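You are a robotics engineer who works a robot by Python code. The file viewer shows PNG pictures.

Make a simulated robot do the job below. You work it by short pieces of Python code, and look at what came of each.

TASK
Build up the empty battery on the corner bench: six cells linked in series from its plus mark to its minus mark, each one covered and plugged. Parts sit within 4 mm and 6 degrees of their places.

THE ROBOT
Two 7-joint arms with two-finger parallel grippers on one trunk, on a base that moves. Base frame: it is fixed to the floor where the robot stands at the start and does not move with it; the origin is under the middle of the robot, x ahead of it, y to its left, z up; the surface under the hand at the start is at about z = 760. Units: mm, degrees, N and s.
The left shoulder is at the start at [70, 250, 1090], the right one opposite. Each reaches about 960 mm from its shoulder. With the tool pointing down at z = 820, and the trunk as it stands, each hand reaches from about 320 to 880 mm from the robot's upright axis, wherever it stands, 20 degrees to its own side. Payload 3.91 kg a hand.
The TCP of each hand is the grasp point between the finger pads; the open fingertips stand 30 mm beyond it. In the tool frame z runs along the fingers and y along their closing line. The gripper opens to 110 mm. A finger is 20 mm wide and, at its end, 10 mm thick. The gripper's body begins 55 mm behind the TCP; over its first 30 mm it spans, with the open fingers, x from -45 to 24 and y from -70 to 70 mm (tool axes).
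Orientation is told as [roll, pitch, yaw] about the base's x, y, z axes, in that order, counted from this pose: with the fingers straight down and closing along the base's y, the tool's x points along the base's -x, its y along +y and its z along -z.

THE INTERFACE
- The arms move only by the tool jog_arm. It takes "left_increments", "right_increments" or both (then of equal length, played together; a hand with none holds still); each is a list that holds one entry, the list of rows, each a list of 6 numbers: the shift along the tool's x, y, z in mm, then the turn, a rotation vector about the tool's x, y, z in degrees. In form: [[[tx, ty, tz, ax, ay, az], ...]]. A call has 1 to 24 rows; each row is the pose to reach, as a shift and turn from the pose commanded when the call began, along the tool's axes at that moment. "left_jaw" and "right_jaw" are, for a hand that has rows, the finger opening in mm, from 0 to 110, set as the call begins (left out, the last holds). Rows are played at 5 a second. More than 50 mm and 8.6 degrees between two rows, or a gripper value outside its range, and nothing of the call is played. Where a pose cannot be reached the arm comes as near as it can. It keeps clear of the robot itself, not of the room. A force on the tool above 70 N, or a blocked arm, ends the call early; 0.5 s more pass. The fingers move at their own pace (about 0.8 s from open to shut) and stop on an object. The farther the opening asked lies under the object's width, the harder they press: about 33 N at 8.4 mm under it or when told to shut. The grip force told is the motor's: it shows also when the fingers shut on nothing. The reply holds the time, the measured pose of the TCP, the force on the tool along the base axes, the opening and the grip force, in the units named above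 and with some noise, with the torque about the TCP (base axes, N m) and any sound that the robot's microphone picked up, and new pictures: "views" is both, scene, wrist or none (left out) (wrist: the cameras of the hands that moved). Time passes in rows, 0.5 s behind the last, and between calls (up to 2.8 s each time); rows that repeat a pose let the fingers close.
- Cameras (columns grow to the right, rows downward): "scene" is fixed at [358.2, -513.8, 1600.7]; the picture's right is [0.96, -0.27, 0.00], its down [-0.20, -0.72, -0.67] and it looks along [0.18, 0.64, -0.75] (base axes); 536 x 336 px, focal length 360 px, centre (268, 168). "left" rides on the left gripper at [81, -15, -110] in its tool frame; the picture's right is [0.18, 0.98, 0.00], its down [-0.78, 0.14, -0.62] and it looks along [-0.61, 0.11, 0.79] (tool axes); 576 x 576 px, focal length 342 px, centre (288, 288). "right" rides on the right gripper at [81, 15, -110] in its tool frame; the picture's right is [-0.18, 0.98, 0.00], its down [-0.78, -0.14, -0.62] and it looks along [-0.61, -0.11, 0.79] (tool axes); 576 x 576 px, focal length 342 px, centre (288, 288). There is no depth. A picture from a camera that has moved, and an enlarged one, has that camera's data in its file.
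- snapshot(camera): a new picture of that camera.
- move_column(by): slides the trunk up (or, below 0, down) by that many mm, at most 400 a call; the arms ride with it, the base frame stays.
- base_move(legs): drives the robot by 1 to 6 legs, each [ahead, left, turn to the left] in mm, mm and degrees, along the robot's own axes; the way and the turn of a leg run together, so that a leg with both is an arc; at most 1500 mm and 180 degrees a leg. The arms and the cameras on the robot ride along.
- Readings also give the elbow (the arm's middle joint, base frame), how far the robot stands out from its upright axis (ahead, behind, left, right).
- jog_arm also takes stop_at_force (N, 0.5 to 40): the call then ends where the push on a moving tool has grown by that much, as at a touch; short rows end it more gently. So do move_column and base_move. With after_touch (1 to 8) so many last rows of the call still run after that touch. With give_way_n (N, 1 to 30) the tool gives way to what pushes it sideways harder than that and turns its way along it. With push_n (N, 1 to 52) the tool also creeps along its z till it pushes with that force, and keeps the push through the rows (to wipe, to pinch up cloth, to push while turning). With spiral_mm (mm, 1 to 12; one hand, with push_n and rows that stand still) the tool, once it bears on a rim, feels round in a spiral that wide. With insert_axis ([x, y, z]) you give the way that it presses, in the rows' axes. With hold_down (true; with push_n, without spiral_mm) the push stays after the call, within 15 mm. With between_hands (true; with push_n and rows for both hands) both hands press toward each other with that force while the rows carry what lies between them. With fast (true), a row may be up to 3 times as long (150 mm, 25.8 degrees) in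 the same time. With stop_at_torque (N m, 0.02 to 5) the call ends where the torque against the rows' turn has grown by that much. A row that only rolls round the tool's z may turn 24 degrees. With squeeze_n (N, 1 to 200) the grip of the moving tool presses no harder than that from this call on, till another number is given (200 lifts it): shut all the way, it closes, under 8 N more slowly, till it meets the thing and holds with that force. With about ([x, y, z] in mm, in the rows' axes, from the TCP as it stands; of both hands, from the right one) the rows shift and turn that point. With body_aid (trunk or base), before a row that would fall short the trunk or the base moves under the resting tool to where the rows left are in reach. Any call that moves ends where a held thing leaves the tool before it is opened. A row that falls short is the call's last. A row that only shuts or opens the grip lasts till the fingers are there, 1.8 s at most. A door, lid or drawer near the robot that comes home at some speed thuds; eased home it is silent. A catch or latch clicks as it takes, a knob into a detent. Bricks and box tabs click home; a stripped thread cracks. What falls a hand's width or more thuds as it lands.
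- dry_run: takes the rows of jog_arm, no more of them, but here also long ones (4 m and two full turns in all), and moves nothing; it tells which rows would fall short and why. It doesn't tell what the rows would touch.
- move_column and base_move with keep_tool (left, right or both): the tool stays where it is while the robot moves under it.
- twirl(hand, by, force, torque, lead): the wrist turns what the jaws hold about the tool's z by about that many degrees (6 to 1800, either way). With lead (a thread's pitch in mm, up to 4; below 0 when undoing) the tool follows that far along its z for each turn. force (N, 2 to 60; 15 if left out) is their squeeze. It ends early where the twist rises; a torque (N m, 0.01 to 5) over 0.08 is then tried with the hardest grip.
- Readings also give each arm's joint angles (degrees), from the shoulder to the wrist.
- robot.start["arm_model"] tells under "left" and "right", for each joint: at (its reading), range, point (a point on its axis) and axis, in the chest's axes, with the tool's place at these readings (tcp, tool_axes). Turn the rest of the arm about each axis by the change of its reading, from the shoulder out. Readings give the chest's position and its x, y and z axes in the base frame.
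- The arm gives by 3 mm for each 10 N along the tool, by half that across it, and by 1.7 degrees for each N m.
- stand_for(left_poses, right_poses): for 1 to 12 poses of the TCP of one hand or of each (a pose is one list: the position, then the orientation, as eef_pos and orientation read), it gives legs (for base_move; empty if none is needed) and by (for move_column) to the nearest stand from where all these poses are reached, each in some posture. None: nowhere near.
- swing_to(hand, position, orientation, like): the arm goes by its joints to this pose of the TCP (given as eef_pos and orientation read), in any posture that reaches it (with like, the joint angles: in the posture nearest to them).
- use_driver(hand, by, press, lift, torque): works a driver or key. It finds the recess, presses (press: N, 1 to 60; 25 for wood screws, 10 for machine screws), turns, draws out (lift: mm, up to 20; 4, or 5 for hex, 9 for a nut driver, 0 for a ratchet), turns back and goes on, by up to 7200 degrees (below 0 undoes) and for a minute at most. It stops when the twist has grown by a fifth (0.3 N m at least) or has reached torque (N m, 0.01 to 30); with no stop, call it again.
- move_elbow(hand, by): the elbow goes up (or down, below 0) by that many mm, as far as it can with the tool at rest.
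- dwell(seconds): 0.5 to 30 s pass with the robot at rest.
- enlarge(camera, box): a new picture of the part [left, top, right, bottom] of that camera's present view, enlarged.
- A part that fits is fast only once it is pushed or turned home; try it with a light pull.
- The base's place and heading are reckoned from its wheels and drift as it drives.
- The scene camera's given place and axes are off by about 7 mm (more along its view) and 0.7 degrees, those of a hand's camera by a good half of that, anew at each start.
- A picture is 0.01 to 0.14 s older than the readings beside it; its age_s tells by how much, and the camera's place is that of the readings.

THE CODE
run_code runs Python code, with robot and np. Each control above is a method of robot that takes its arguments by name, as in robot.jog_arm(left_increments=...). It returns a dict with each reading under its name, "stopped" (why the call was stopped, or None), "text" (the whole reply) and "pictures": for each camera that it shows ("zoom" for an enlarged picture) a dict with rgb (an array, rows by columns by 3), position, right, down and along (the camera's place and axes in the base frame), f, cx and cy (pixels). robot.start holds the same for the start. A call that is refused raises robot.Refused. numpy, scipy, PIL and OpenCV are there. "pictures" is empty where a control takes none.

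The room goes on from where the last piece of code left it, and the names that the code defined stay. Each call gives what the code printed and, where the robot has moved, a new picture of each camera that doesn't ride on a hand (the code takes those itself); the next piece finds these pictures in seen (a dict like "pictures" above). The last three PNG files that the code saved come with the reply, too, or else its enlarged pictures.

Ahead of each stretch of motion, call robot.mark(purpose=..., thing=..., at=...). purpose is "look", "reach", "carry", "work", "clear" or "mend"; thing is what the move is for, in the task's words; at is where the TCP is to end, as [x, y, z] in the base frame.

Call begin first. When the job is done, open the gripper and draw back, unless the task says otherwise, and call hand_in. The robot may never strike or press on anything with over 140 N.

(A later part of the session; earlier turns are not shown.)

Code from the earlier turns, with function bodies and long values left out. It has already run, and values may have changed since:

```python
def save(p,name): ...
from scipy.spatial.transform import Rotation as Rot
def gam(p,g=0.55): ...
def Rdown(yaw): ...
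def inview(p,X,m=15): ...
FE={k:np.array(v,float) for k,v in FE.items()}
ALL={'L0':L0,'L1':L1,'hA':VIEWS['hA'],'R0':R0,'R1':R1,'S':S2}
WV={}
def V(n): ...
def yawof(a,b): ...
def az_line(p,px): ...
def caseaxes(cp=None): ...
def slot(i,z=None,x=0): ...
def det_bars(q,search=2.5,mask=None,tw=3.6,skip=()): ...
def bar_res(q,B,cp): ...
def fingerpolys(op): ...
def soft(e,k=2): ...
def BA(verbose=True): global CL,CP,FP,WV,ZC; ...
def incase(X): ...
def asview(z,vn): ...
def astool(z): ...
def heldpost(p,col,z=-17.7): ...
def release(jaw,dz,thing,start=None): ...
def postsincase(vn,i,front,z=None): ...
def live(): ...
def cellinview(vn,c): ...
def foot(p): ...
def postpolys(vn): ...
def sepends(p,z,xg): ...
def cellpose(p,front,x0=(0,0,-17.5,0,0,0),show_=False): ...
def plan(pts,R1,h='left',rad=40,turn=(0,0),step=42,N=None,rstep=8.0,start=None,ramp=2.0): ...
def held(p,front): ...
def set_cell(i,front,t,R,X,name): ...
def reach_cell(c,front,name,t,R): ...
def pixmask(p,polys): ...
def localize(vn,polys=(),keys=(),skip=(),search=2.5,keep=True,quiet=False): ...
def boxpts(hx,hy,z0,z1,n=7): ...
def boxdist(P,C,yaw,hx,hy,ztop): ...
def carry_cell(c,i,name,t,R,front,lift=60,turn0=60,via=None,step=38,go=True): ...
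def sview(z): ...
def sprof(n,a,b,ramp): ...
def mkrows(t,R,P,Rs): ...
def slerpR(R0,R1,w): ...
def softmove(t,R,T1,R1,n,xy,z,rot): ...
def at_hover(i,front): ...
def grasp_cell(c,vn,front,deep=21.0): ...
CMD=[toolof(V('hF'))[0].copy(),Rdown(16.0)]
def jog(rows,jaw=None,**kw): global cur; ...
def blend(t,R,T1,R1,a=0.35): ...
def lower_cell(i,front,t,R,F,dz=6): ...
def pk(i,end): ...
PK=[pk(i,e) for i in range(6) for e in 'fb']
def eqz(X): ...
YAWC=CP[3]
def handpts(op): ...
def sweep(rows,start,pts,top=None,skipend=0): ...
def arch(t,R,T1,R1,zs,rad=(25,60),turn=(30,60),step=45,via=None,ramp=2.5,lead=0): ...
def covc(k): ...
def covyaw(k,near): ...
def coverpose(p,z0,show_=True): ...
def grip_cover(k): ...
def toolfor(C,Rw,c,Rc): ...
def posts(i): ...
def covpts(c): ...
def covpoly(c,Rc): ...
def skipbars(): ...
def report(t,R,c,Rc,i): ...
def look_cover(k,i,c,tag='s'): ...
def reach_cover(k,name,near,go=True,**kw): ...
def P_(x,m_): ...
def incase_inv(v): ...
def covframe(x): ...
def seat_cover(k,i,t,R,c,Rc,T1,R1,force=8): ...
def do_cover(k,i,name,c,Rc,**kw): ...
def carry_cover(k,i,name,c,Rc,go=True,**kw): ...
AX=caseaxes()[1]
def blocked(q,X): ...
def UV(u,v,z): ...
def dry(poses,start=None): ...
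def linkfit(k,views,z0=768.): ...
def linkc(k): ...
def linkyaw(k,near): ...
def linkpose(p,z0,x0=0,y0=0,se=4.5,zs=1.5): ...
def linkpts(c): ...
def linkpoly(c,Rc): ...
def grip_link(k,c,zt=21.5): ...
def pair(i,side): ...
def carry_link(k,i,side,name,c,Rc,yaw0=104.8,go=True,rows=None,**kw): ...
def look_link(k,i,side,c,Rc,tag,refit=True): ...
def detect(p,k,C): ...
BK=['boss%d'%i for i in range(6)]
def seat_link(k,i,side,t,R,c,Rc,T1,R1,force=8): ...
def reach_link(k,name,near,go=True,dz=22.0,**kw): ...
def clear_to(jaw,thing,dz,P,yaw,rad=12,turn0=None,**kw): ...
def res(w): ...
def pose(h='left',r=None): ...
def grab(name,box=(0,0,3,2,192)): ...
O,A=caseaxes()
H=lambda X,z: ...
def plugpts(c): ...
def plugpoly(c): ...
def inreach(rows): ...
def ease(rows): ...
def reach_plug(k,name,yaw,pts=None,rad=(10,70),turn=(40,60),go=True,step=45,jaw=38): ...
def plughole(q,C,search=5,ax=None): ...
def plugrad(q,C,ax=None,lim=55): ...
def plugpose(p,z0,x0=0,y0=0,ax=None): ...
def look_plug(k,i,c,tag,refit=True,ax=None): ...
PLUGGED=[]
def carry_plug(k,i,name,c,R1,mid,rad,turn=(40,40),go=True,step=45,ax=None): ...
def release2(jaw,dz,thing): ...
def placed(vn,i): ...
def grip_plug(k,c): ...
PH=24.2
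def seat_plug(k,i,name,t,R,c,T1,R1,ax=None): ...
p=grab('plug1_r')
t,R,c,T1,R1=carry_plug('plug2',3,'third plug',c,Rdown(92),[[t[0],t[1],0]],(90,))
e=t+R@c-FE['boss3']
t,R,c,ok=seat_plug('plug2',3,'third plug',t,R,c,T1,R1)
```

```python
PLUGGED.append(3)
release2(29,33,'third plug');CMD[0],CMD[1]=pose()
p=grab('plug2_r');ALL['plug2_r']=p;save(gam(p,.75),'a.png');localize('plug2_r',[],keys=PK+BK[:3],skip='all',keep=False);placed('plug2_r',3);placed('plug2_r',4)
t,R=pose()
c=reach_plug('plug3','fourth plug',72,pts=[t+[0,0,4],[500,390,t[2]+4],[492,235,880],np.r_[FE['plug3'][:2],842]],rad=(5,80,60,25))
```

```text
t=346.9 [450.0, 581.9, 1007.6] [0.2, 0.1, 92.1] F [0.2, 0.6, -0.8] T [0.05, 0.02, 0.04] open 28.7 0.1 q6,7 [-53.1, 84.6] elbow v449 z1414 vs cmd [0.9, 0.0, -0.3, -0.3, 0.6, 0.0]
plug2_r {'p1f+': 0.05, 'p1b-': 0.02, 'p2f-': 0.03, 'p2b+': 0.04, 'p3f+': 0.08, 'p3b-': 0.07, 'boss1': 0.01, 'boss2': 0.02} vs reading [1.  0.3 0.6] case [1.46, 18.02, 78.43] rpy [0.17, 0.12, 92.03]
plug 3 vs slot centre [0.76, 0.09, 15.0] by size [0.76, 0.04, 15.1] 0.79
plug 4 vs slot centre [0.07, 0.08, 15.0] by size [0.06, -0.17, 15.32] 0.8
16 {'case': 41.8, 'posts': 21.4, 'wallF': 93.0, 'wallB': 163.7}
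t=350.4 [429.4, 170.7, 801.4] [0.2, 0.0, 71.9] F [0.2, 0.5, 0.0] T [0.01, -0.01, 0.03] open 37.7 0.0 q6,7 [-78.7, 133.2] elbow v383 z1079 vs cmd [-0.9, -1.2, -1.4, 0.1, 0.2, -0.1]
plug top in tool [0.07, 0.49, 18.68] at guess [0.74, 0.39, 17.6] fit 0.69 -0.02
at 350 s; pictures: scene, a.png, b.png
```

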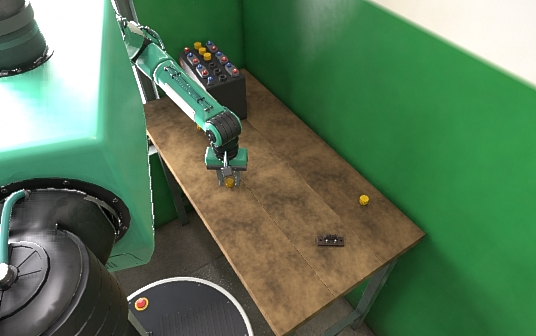

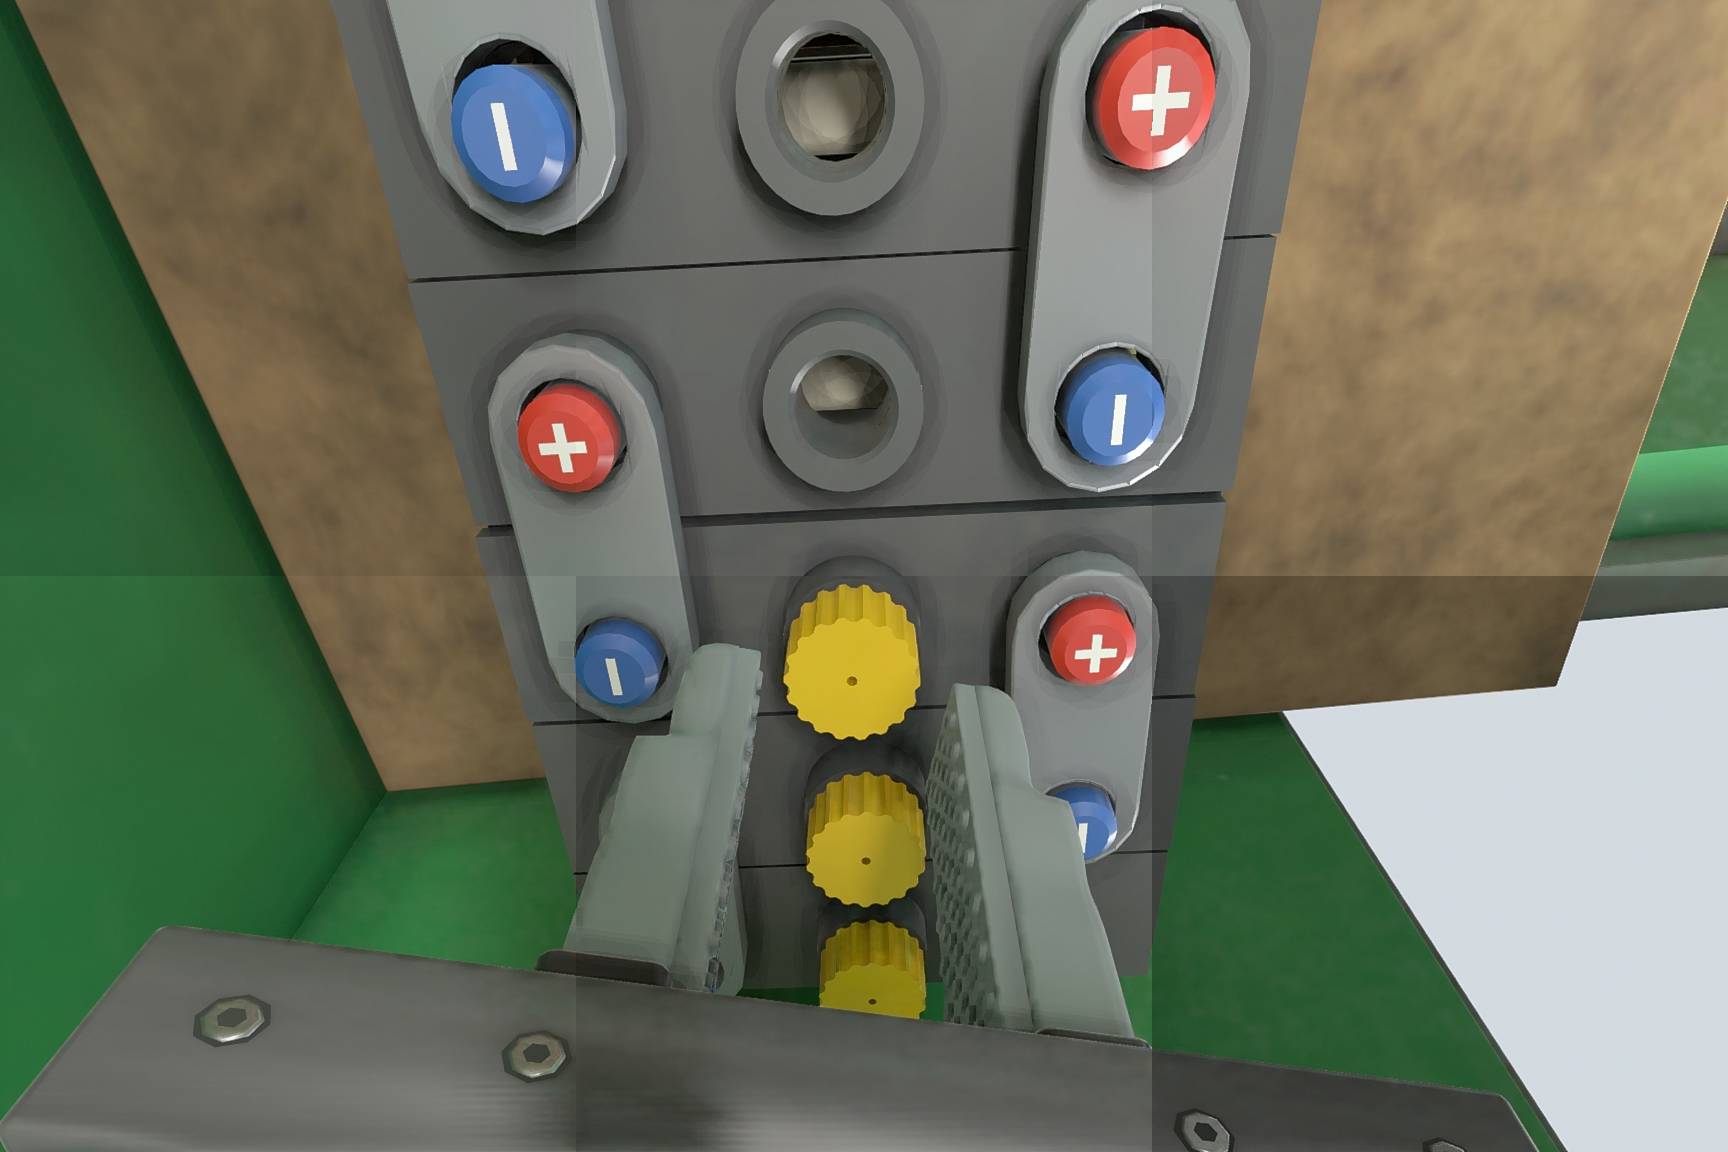

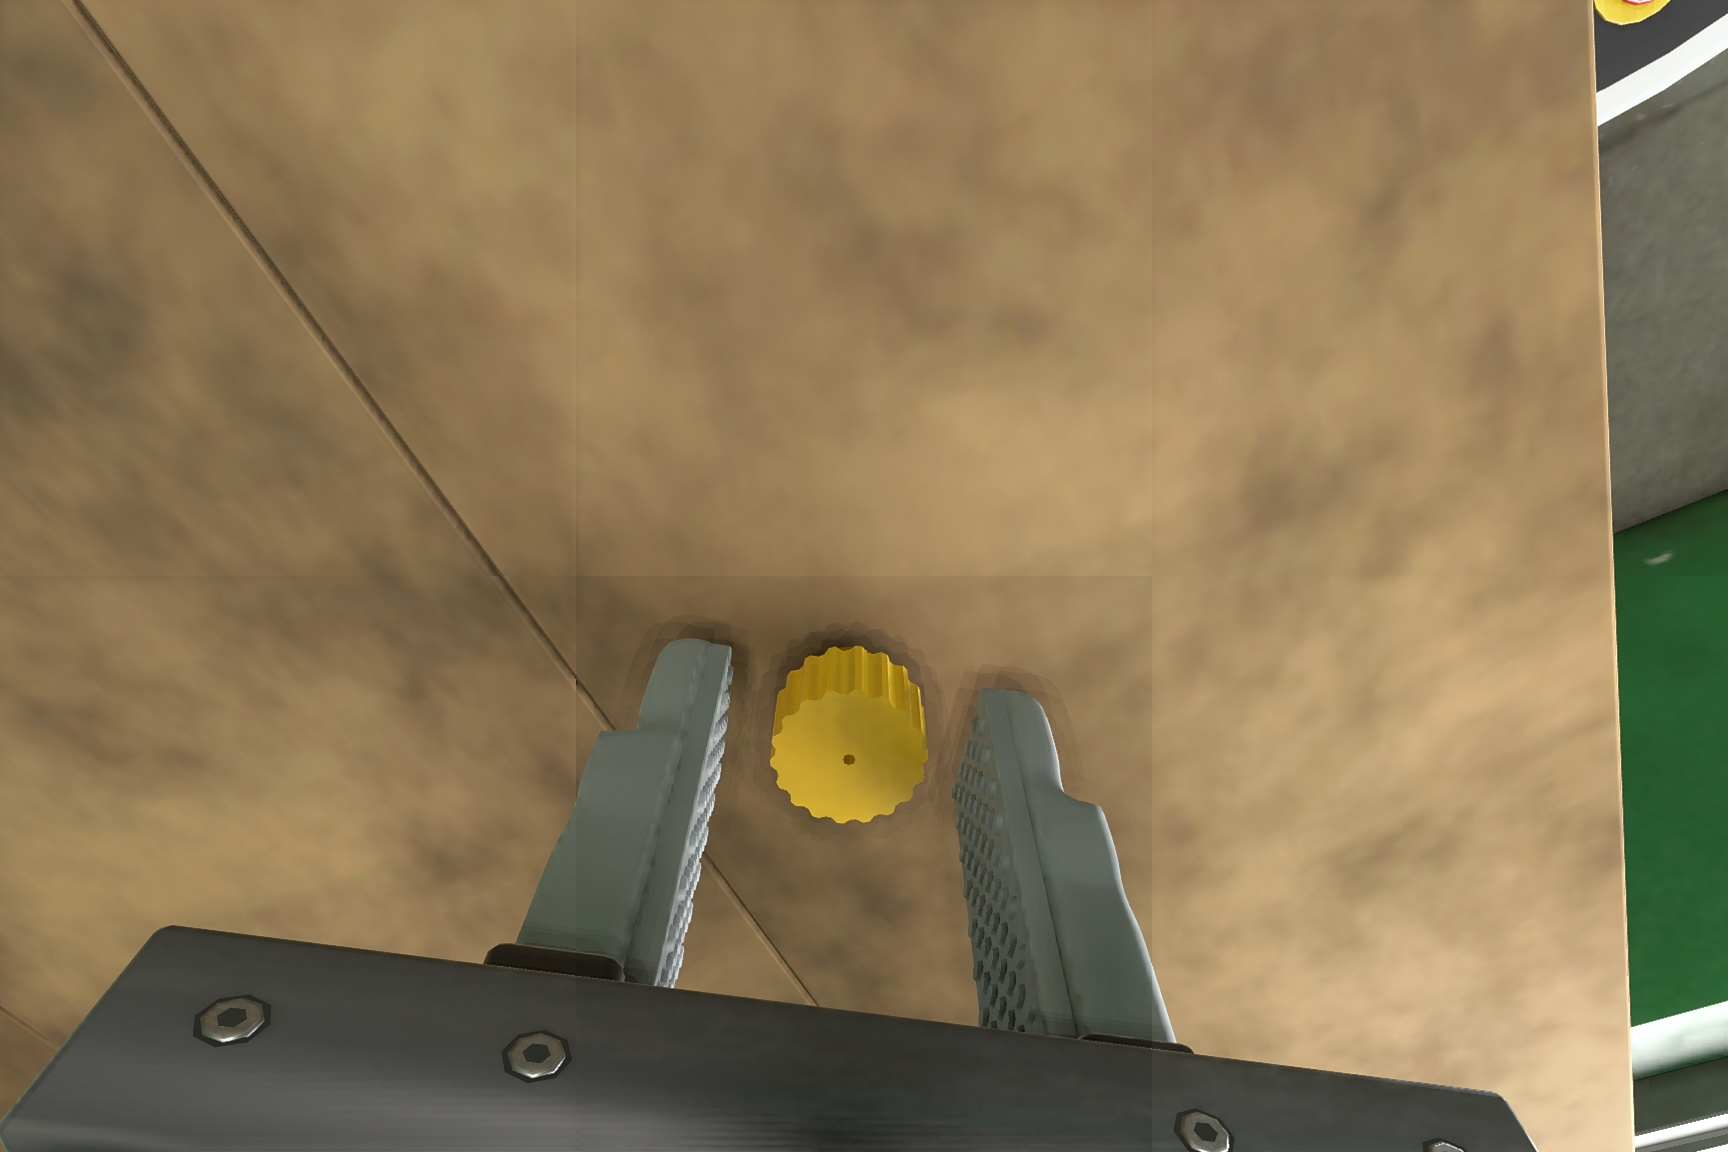

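```python
c=grip_plug('plug3',c)
t,R=pose()
t,R,c,T1,R1=carry_plug('plug3',2,'fourth plug',c,Rdown(88),[t+[0,0,36],[492,240,885],[500,390,0]],(25,60,70))
e=t+R@c-FE['boss2'];assert np.linalg.norm(e[:2])<5 and e[2]>28
t,R,c,ok=seat_plug('plug3',2,'fourth plug',t,R,c,T1,R1);print(ok)
```

```text
t=351.4 [429.0, 170.8, 800.9] [-0.3, 0.0, 71.9] F [0.1, -0.5, 0.0] T [-0.01, -0.02, 0.0] open 22.4 33.3 q6,7 [-78.2, 133.4] elbow v383 z1082 vs cmd [-1.3, -1.1, -1.9, -0.1, -0.3, -0.1]
  > left_mean force: [-0.11, 0.05, 0.05]
  > right_mean force: [0.1, 0.12, -0.17]
plug top in tool [0.19, 0.09, 17.7] at guess [-0.43, 0.17, 18.68] fit 0.68 -0.01
16 {'case': 35.1, 'posts': 15.2, 'wallF': 146.7, 'wallB': 166.8}
t=354.9 [461.8, 546.0, 998.9] [0.2, -0.4, 88.0] F [-0.4, -0.8, 0.1] T [0.04, -0.02, 0.02] open 21.7 32.9 q6,7 [-52.0, 88.8] elbow v450 z1411 vs cmd [0.4, 0.7, 1.9, 0.3, -0.1, -0.1]
plug top in tool [0.08, 0.06, 17.82] at guess [0.15, 0.05, 17.7] fit 0.76 -0.02
plug3_h {'p0b+': 0.04, 'p1f+': 0.05, 'p1b-': 0.04, 'p2f-': 0.03, 'p2b+': 0.03, 'p3f+': 0.08, 'boss0': 0.1, 'boss1': 0.04} vs reading [ 0.  -0.3 -1. ] case [2.59, -20.01, 68.12] rpy [0.14, -0.42, 87.99]
 boss 0 [0.08, 0.05] 12.98 0.72; boss 1 [-0.03, -0.02] 13.0 0.98; boss 2 [-0.02, 0.08] 13.01 0.64;
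plug top vs boss [2.35, 0.77, 34.3]
t=356.4 [460.5, 543.2, 984.5] [0.2, 0.1, 88.0] F [-0.9, 0.2, 1.0] T [-0.04, 0.01, 0.0] open 21.7 32.8 q6,7 [-51.0, 88.9] elbow v451 z1408 vs cmd [1.0, -1.0, 0.9, 0.2, 0.0, -0.1]
plug top in tool [0.25, 0.02, 17.56] at guess [0.08, 0.05, 17.82] fit 0.77 -0.05
plug3_m {'p0f-': 0.07, 'p0b+': 0.06, 'p1f+': 0.06, 'p1b-': 0.01, 'p2f-': 0.05, 'p2b+': 0.07, 'p3f+': 0.08, 'boss0': 0.02, 'boss1': 0.0} vs reading [-0.1  1.2  0.2] case [0.85, -20.92, 54.93] rpy [0.22, 0.07, 87.97]

plug top vs boss [0.52, -0.45, 21.37]
t=357.3 [460.4, 544.1, 979.0] [0.0, -0.1, 88.0] F [-0.3, 0.6, 11.2] T [0.0, -0.05, -0.04] open 21.7 33.3 q6,7 [-50.2, 89.2] elbow v448 z1399 vs cmd [1.2, -0.1, 6.2, 0.4, -0.2, -0.1]
  > heard: snap
plug top in tool [0.27, 0.04, 17.52] at guess [0.08, 0.07, 17.82] fit 0.78 -0.05
plug3_s {'p0f-': 0.05, 'p0b+': 0.03, 'p1f+': 0.02, 'p1b-': 0.06, 'p2f-': 0.01, 'p2b+': 0.05, 'p3f+': 0.05, 'boss0': 0.02, 'boss1': 0.02} vs reading [-0.5  0.  -0.8] case [0.28, -21.02, 48.45] rpy [-0.0, -0.1, 87.97]

plug top vs boss [0.01, -0.53, 14.92]
True
at 357 s; pictures: scene, a.png
```

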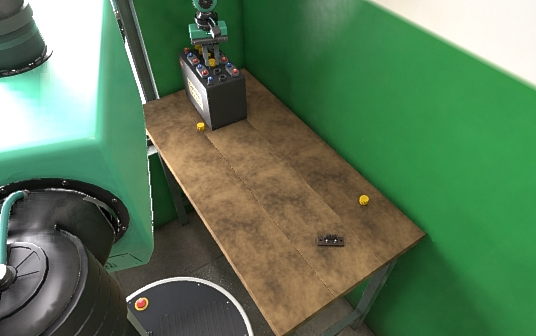

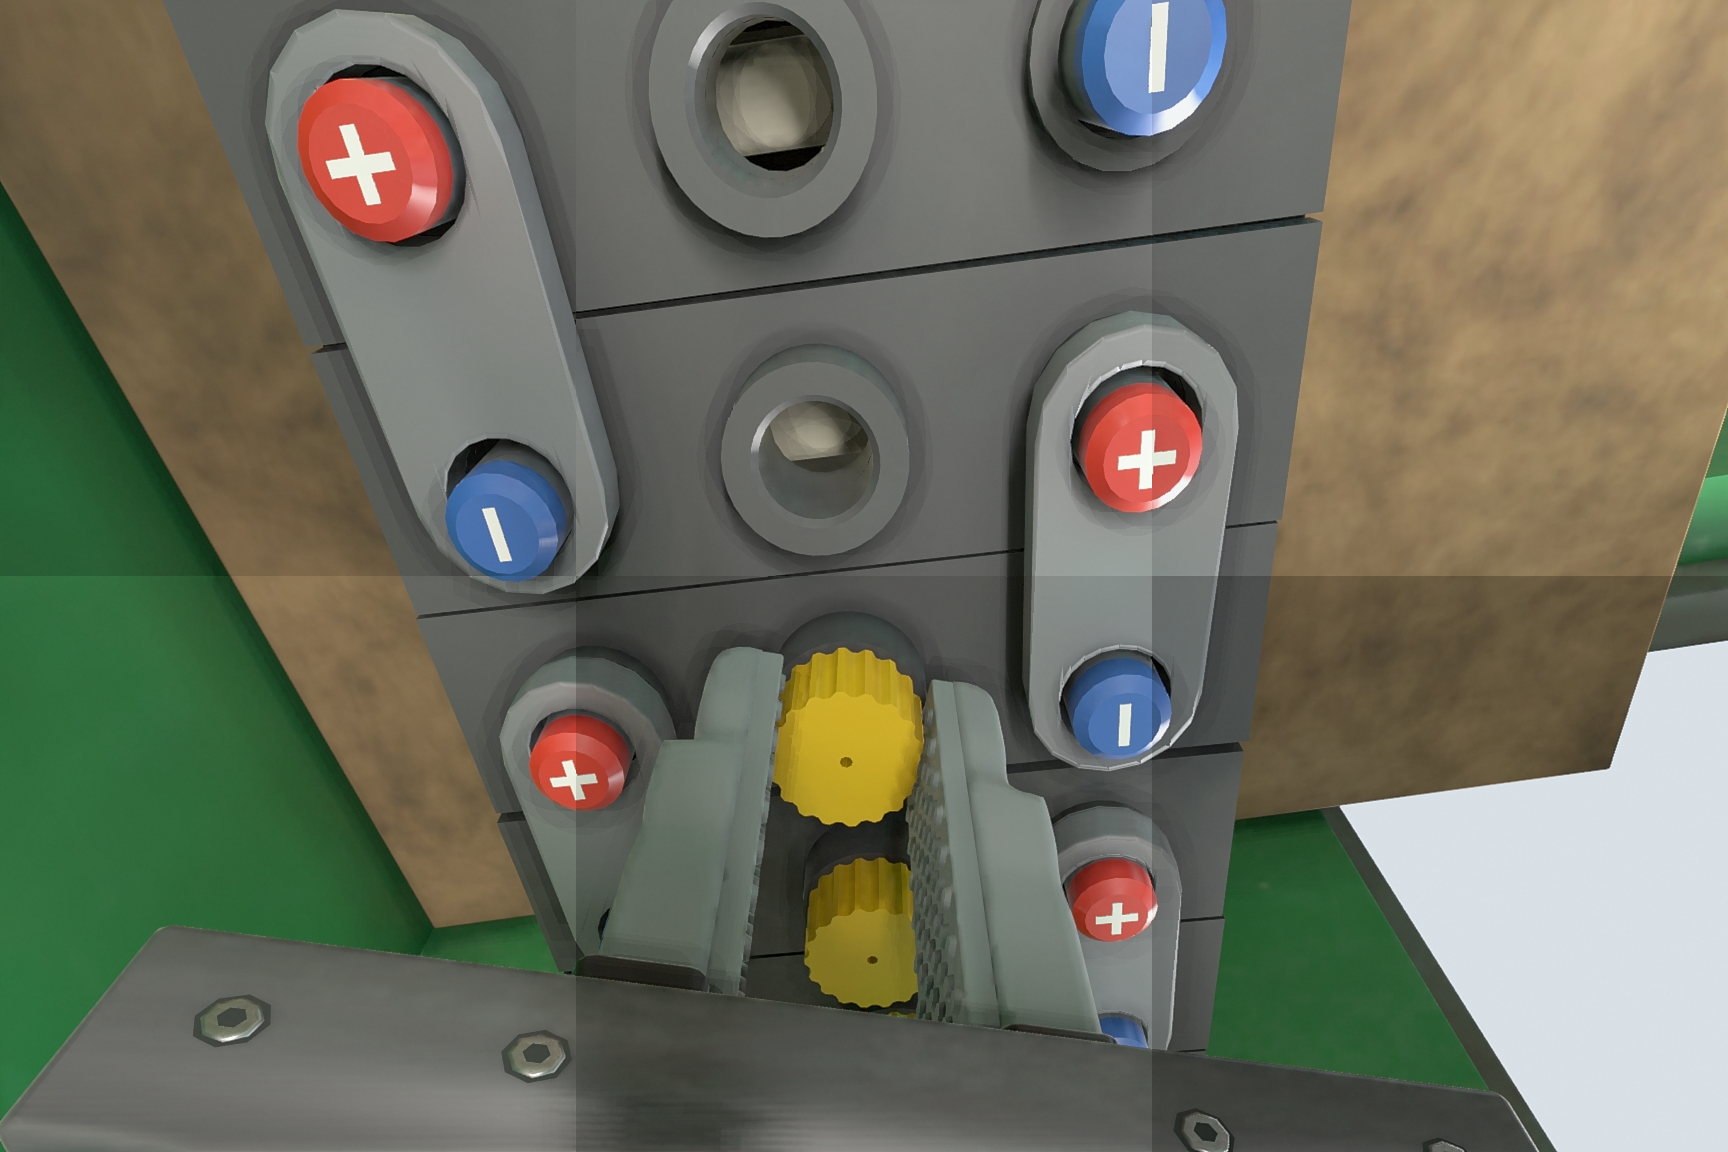

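```python
PLUGGED.append(2)
release2(29,34,'fourth plug');CMD[0],CMD[1]=pose()
p=grab('plug3_r');ALL['plug3_r']=p;save(gam(p,.75),'a.png');localize('plug3_r',[],keys=PK+BK[:2],skip='all',keep=False);placed('plug3_r',2);placed('plug3_r',3)
t,R=pose()
c=reach_plug('plugR','fifth plug',76,pts=[t+[0,0,4],[560,370,t[2]+4],np.r_[FE['plugR'][:2],870]],rad=(5,120,55),jaw=42)
```

```text
t=359.9 [458.3, 545.3, 1007.1] [0.0, -0.1, 88.0] F [-0.1, -0.1, -0.5] T [0.0, 0.0, 0.02] open 28.6 0.0 q6,7 [-52.3, 87.8] elbow v449 z1422 vs cmd [-1.0, 0.9, 0.3, 0.4, -0.2, -0.1]
plug3_r {'p0b+': 0.07, 'p1f+': 0.06, 'p1b-': 0.05, 'p2f-': 0.07, 'p2b+': 0.06, 'boss0': 0.03, 'boss1': 0.01} vs reading [ 0.7 -0.1 -0.2] case [-0.29, -19.81, 77.17] rpy [-0.0, -0.05, 87.95]
plug 2 vs slot centre [0.33, -0.73, 15.0] by size [0.32, -0.8, 15.14] 0.77
plug 3 vs slot centre [0.73, -0.02, 15.0] by size [0.7, -0.31, 15.37] 0.81
20 {'case': 42.3, 'posts': 21.0, 'wallF': 132.0, 'wallB': 18.9}
t=364.9 [788.3, 6.3, 805.1] [-0.2, 0.1, 76.2] F [0.5, 0.9, -0.1] T [0.0, 0.0, 0.0] open 41.5 0.0 q6,7 [-86.1, 115.9] elbow v70 z1032 vs cmd [-0.3, -2.3, 2.3, -0.1, -0.2, 0.2]
plug top in tool [-2.16, 1.08, 20.96] at guess [-2.38, 1.11, 21.3] fit 0.74 -0.04
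at 365 s; pictures: scene, a.png, b.png
```

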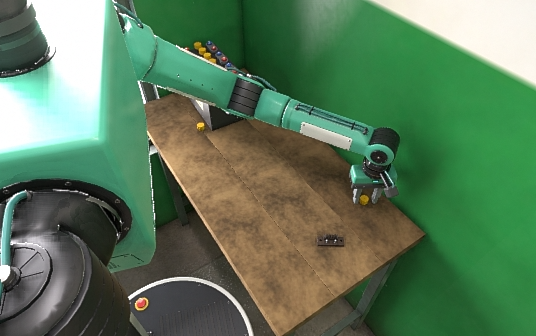

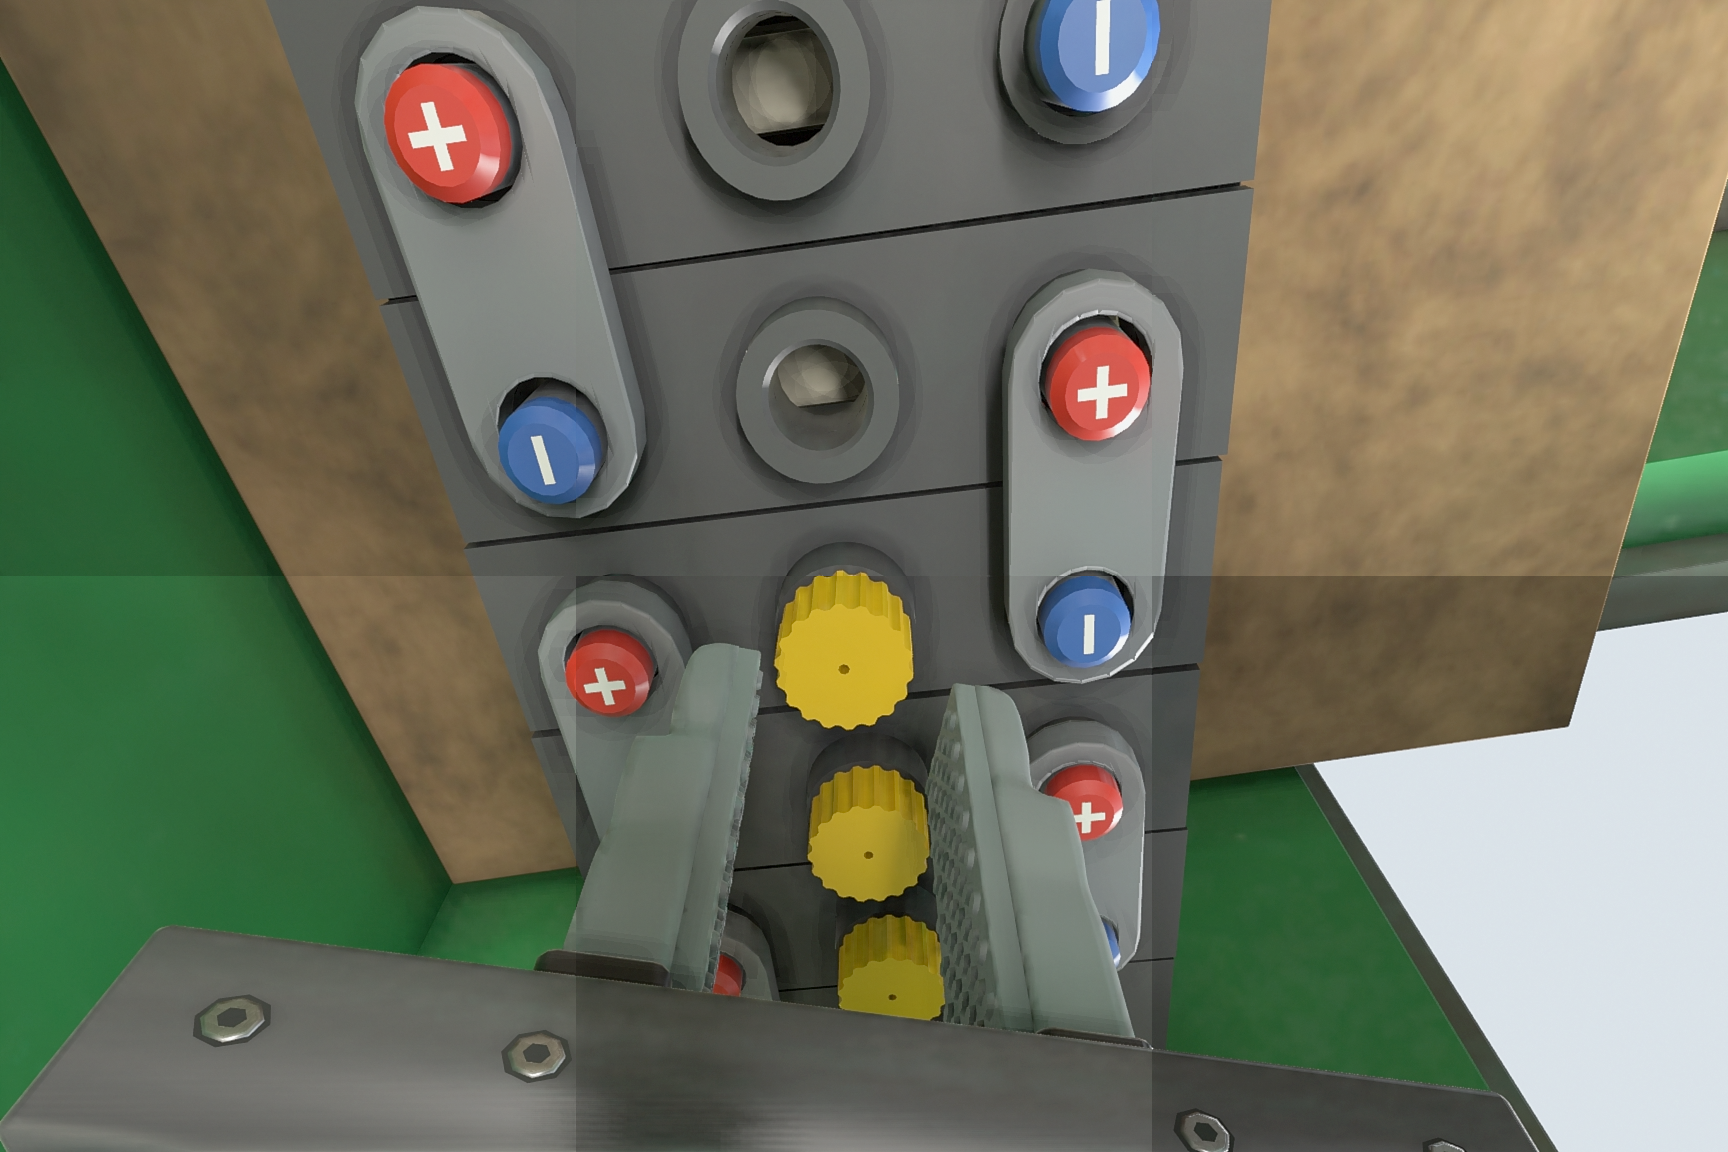

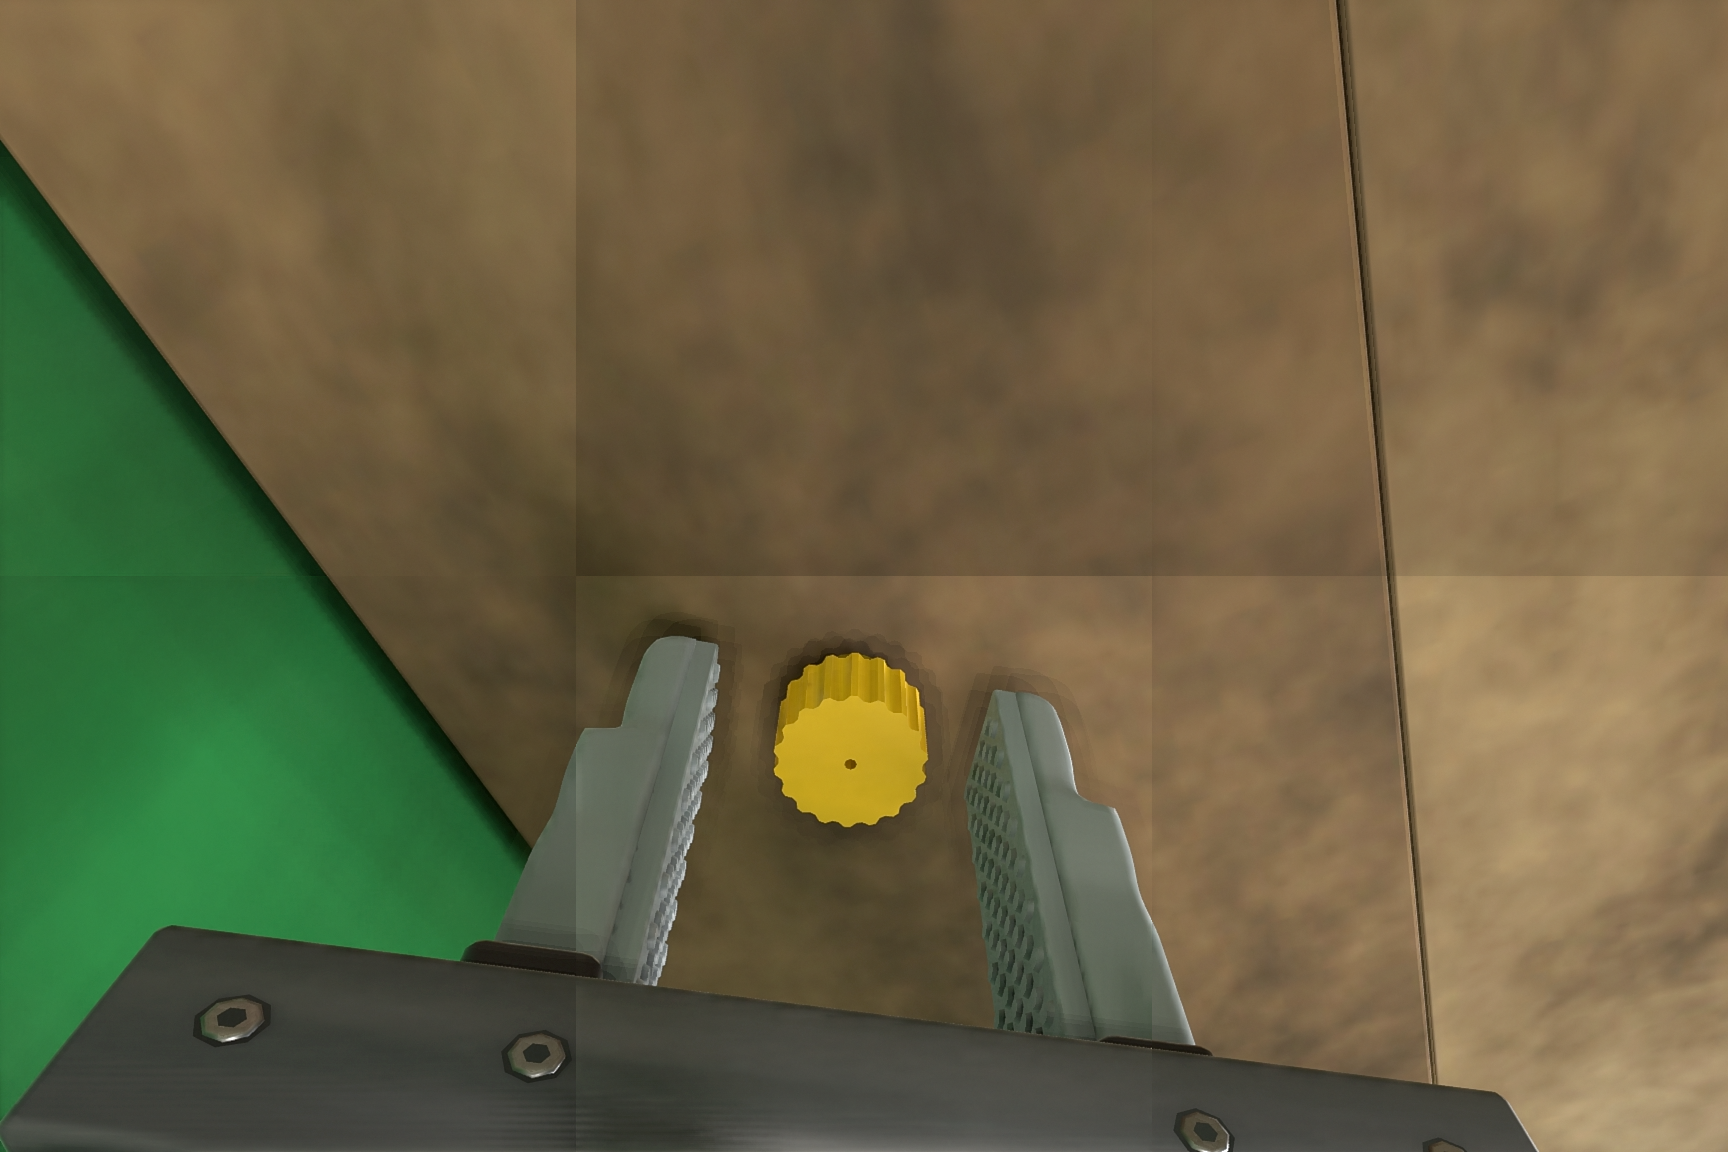

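```python
c=grip_plug('plugR',c+[0,0,.1])
t,R=pose()
t,R,c,T1,R1=carry_plug('plugR',1,'fifth plug',c,Rdown(85),[t+[0,0,65],[560,350,0]],(50,120))
e=t+R@c-FE['boss1'];assert np.linalg.norm(e[:2])<5 and e[2]>28
t,R,c,ok=seat_plug('plugR',1,'fifth plug',t,R,c,T1,R1);print(ok)
```

```text
t=365.7 [788.8, 8.1, 801.2] [-0.2, 0.1, 76.2] F [0.5, 0.1, 0.1] T [-0.01, -0.03, 0.03] open 41.5 0.0 q6,7 [-85.8, 115.7] elbow v71 z1031 vs cmd [0.7, -2.8, 1.5, -0.1, -0.2, 0.2]
t=366.7 [789.0, 8.4, 801.2] [-0.1, 0.1, 76.2] F [-0.8, 1.0, 0.3] T [-0.01, 0.01, 0.03] open 21.9 32.7 q6,7 [-85.9, 115.6] elbow v72 z1035 vs cmd [0.9, -2.5, 1.5, -0.1, -0.1, 0.2]
  > left_mean force: [-0.05, -0.1, 0.22]
  > right_mean force: [-0.02, -0.09, -0.14]
plug top in tool [-0.02, 0.03, 17.59] at guess [-0.28, 0.07, 18.0] fit 0.79 -0.03
20 {'case': 37.0, 'posts': 15.7, 'wallF': 187.7, 'wallB': 18.7}
t=371.6 [473.5, 508.0, 995.1] [0.1, 0.3, 84.7] F [0.2, 0.0, -0.1] T [0.04, -0.03, -0.03] open 21.9 33.2 q6,7 [-52.8, 92.4] elbow v448 z1409 vs cmd [3.0, -1.0, 0.6, -0.4, 0.1, -0.1]
plug top in tool [-0.01, 0.05, 17.7] at guess [0.07, 0.04, 17.59] fit 0.78 -0.04
plugR_h {'p0f-': 0.01, 'p0b+': 0.03, 'p1f+': 0.02, 'p1b-': 0.04, 'p2f-': 0.0, 'p3f+': 0.05, 'boss0': 0.03} vs reading [-0.7 -0.2  0.3] case [3.46, -59.46, 65.69] rpy [0.08, 0.27, 84.69]
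 boss 0 [-0.03, -0.0] 13.0 0.9; boss 1 [0.02, 0.05] 13.01 0.57;
plug top vs boss [3.68, 1.05, 31.99]
t=373.1 [470.2, 506.2, 983.3] [0.1, -0.2, 85.1] F [0.0, -0.5, 0.2] T [-0.02, 0.0, -0.02] open 21.9 32.8 q6,7 [-51.4, 94.2] elbow v449 z1403 vs cmd [2.7, -1.0, 0.1, -0.2, 0.1, 0.0]
plug top in tool [0.12, 0.02, 17.5] at guess [-0.01, 0.04, 17.7] fit 0.78 -0.06
plugR_m {'p0f-': 0.06, 'p0b+': 0.05, 'p1f+': 0.03, 'p1b-': 0.05, 'p2f-': 0.08, 'boss0': 0.05} vs reading [-0.7 -0.4  0.6] case [-0.26, -60.58, 54.18] rpy [0.08, -0.18, 85.13]

plug top vs boss [-0.01, -0.07, 20.68]
t=374.0 [468.9, 505.4, 977.9] [0.0, -0.2, 85.1] F [-0.7, 0.2, 9.2] T [-0.07, 0.01, 0.0] open 21.9 33.0 q6,7 [-51.0, 94.4] elbow v450 z1400 vs cmd [1.3, -1.8, 4.9, -0.2, 0.0, 0.0]
  > heard: snap
plug top in tool [0.06, 0.03, 17.56] at guess [-0.03, 0.04, 17.7] fit 0.79 -0.04
plugR_s {'p0f-': 0.04, 'p0b+': 0.01, 'p1f+': 0.03, 'p1b-': 0.03, 'p2f-': 0.06, 'boss0': 0.03} vs reading [0.5 0.1 0.3] case [-0.4, -60.83, 48.46] rpy [-0.01, -0.17, 85.16]

plug top vs boss [-0.11, -0.27, 14.9]
True
at 374 s; pictures: scene, a.png
```

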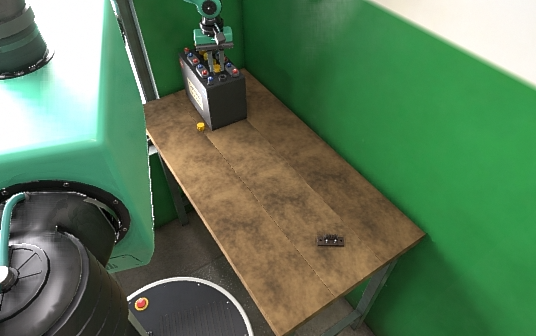

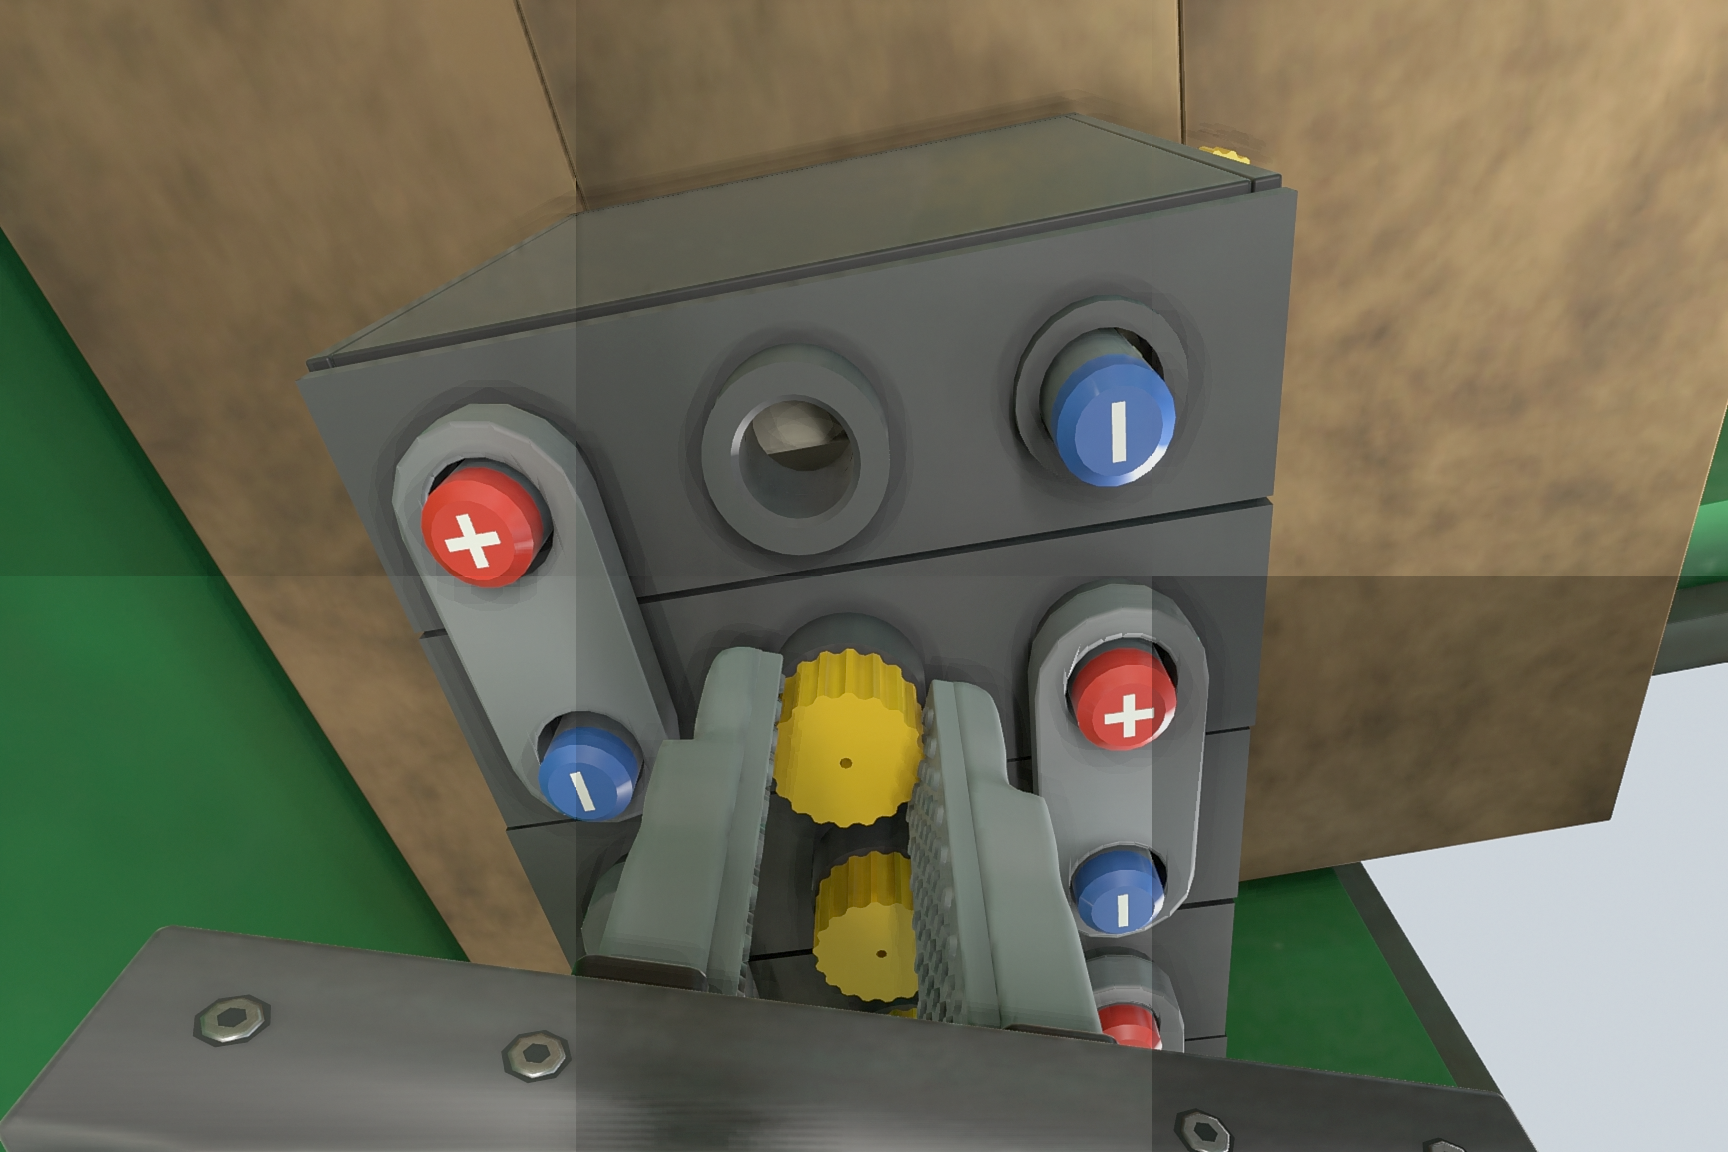

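```python
PLUGGED.append(1)
release2(29,34,'fifth plug');CMD[0],CMD[1]=pose()
p=grab('plugR_r');ALL['plugR_r']=p;save(gam(p,.75),'a.png');t,R=localize('plugR_r',[],keys=PK+BK[:1],skip='all',keep=False);placed('plugR_r',1);placed('plugR_r',2)
ob=[]
for vn in ('m1','l2h','c3g2','c3p2','hA','c1h','c1s','c2h'):
    if vn in WV and inview(V(vn),FE['plugL'],40) and not blocked(V(vn),FE['plugL']):
        X=plughole(V(vn),FE['plugL'],4)
        if X is not None: print(vn,X,incase(X))
TILT=19;RT=Rdown(YAWC)@Rot.from_euler('y',-TILT,degrees=True).as_matrix();PAX=RT.T@Rdown(YAWC)
cL=np.array([0,0,30.])-10.3*PAX[:,2];print(RT[:,2],cL)
TL=FE['plugL']-RT@cL
def widepts(op): return np.vstack([handpts(op),[(-46,y,z) for y in(-54,-20,20,54) for z in(-55,-85,-110)]])
def ic(x,y,z): X=O+A@[x,y,0];X[2]=z;return X
for pts in ([t+[0,0,3],ic(-112,-100,t[2]+3),TL+[0,0,40]-AX[:,0]*8,TL],):
    rows=ease(plan(pts,RT,start=(t,R),rad=[4,45,25],turn=(10,130),step=40,ramp=2.5))
    print(len(rows),sweep(rows,(t,R),widepts(38),top=5),robot.dry_run(left_increments=[rows])['text'])
    print([ (np.round(incase(t+R@np.array(x[:3]))).astype(int).tolist(),sweep([x],(t+R@np.array(x[:3]),R@Rot.from_rotvec(np.radians(x[3:])).as_matrix()),widepts(38)*1,top=5,skipend=1)['case']) for x in rows])
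```

```text
t=376.8 [468.5, 506.3, 1005.9] [0.0, -0.1, 85.1] F [-0.4, -0.4, -0.3] T [0.0, -0.01, -0.01] open 28.8 0.1 q6,7 [-52.8, 92.7] elbow v448 z1422 vs cmd [0.9, -0.8, -1.1, -0.3, 0.0, 0.0]
plugR_r {'p0f-': 0.07, 'p0b+': 0.1, 'p1f+': 0.1, 'p1b-': 0.14, 'boss0': 0.04} vs reading [ 0.5 -0.2  1.4] case [-0.59, -60.13, 77.57] rpy [-0.02, -0.05, 85.15]
plug 1 vs slot centre [-0.08, -0.44, 15.0] by size [-0.05, -0.32, 14.76] 0.76
plug 2 vs slot centre [0.29, -1.14, 15.0] by size [0.3, -1.06, 14.89] 0.8
m1 [385.1 444.3 783.5] [ -98.9  -98.1 -145.9]
l2h [385.2 444.3 783.5] [ -98.7  -98.1 -145.9]
c3g2 [386.8 443.9 783.5] [ -97.3  -98.9 -145.9]
[ 0.3  0.1 -0.9] [-3.4  0.  20.3]
17 {'case': 14.0, 'posts': 21.2, 'wallF': 160.7, 'wallB': 160.6} every row is in reach
[([-6, -62, 81], 45.5), ([-20, -67, 81], 45.1), ([-38, -73, 81], 44.4), ([-54, -79, 81], 44.3), ([-69, -85, 81], 45.6), ([-84, -90, 79], 44.4), ([-97, -95, 73], 41.8), ([-107, -98, 62], 33.1), ([-112, -99, 46], 24.4), ([-113, -100, 28], 22.5), ([-114, -99, 8], 25.6), ([-115, -99, -26], 26.9), ([-116, -99, -63], 21.4), ([-114, -99, -99], 19.4), ([-110, -98, -121], 15.5), ([-109, -98, -126], 14.4), ([-108, -98, -128], 14.0)]
at 377 s; pictures: scene, a.png
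```

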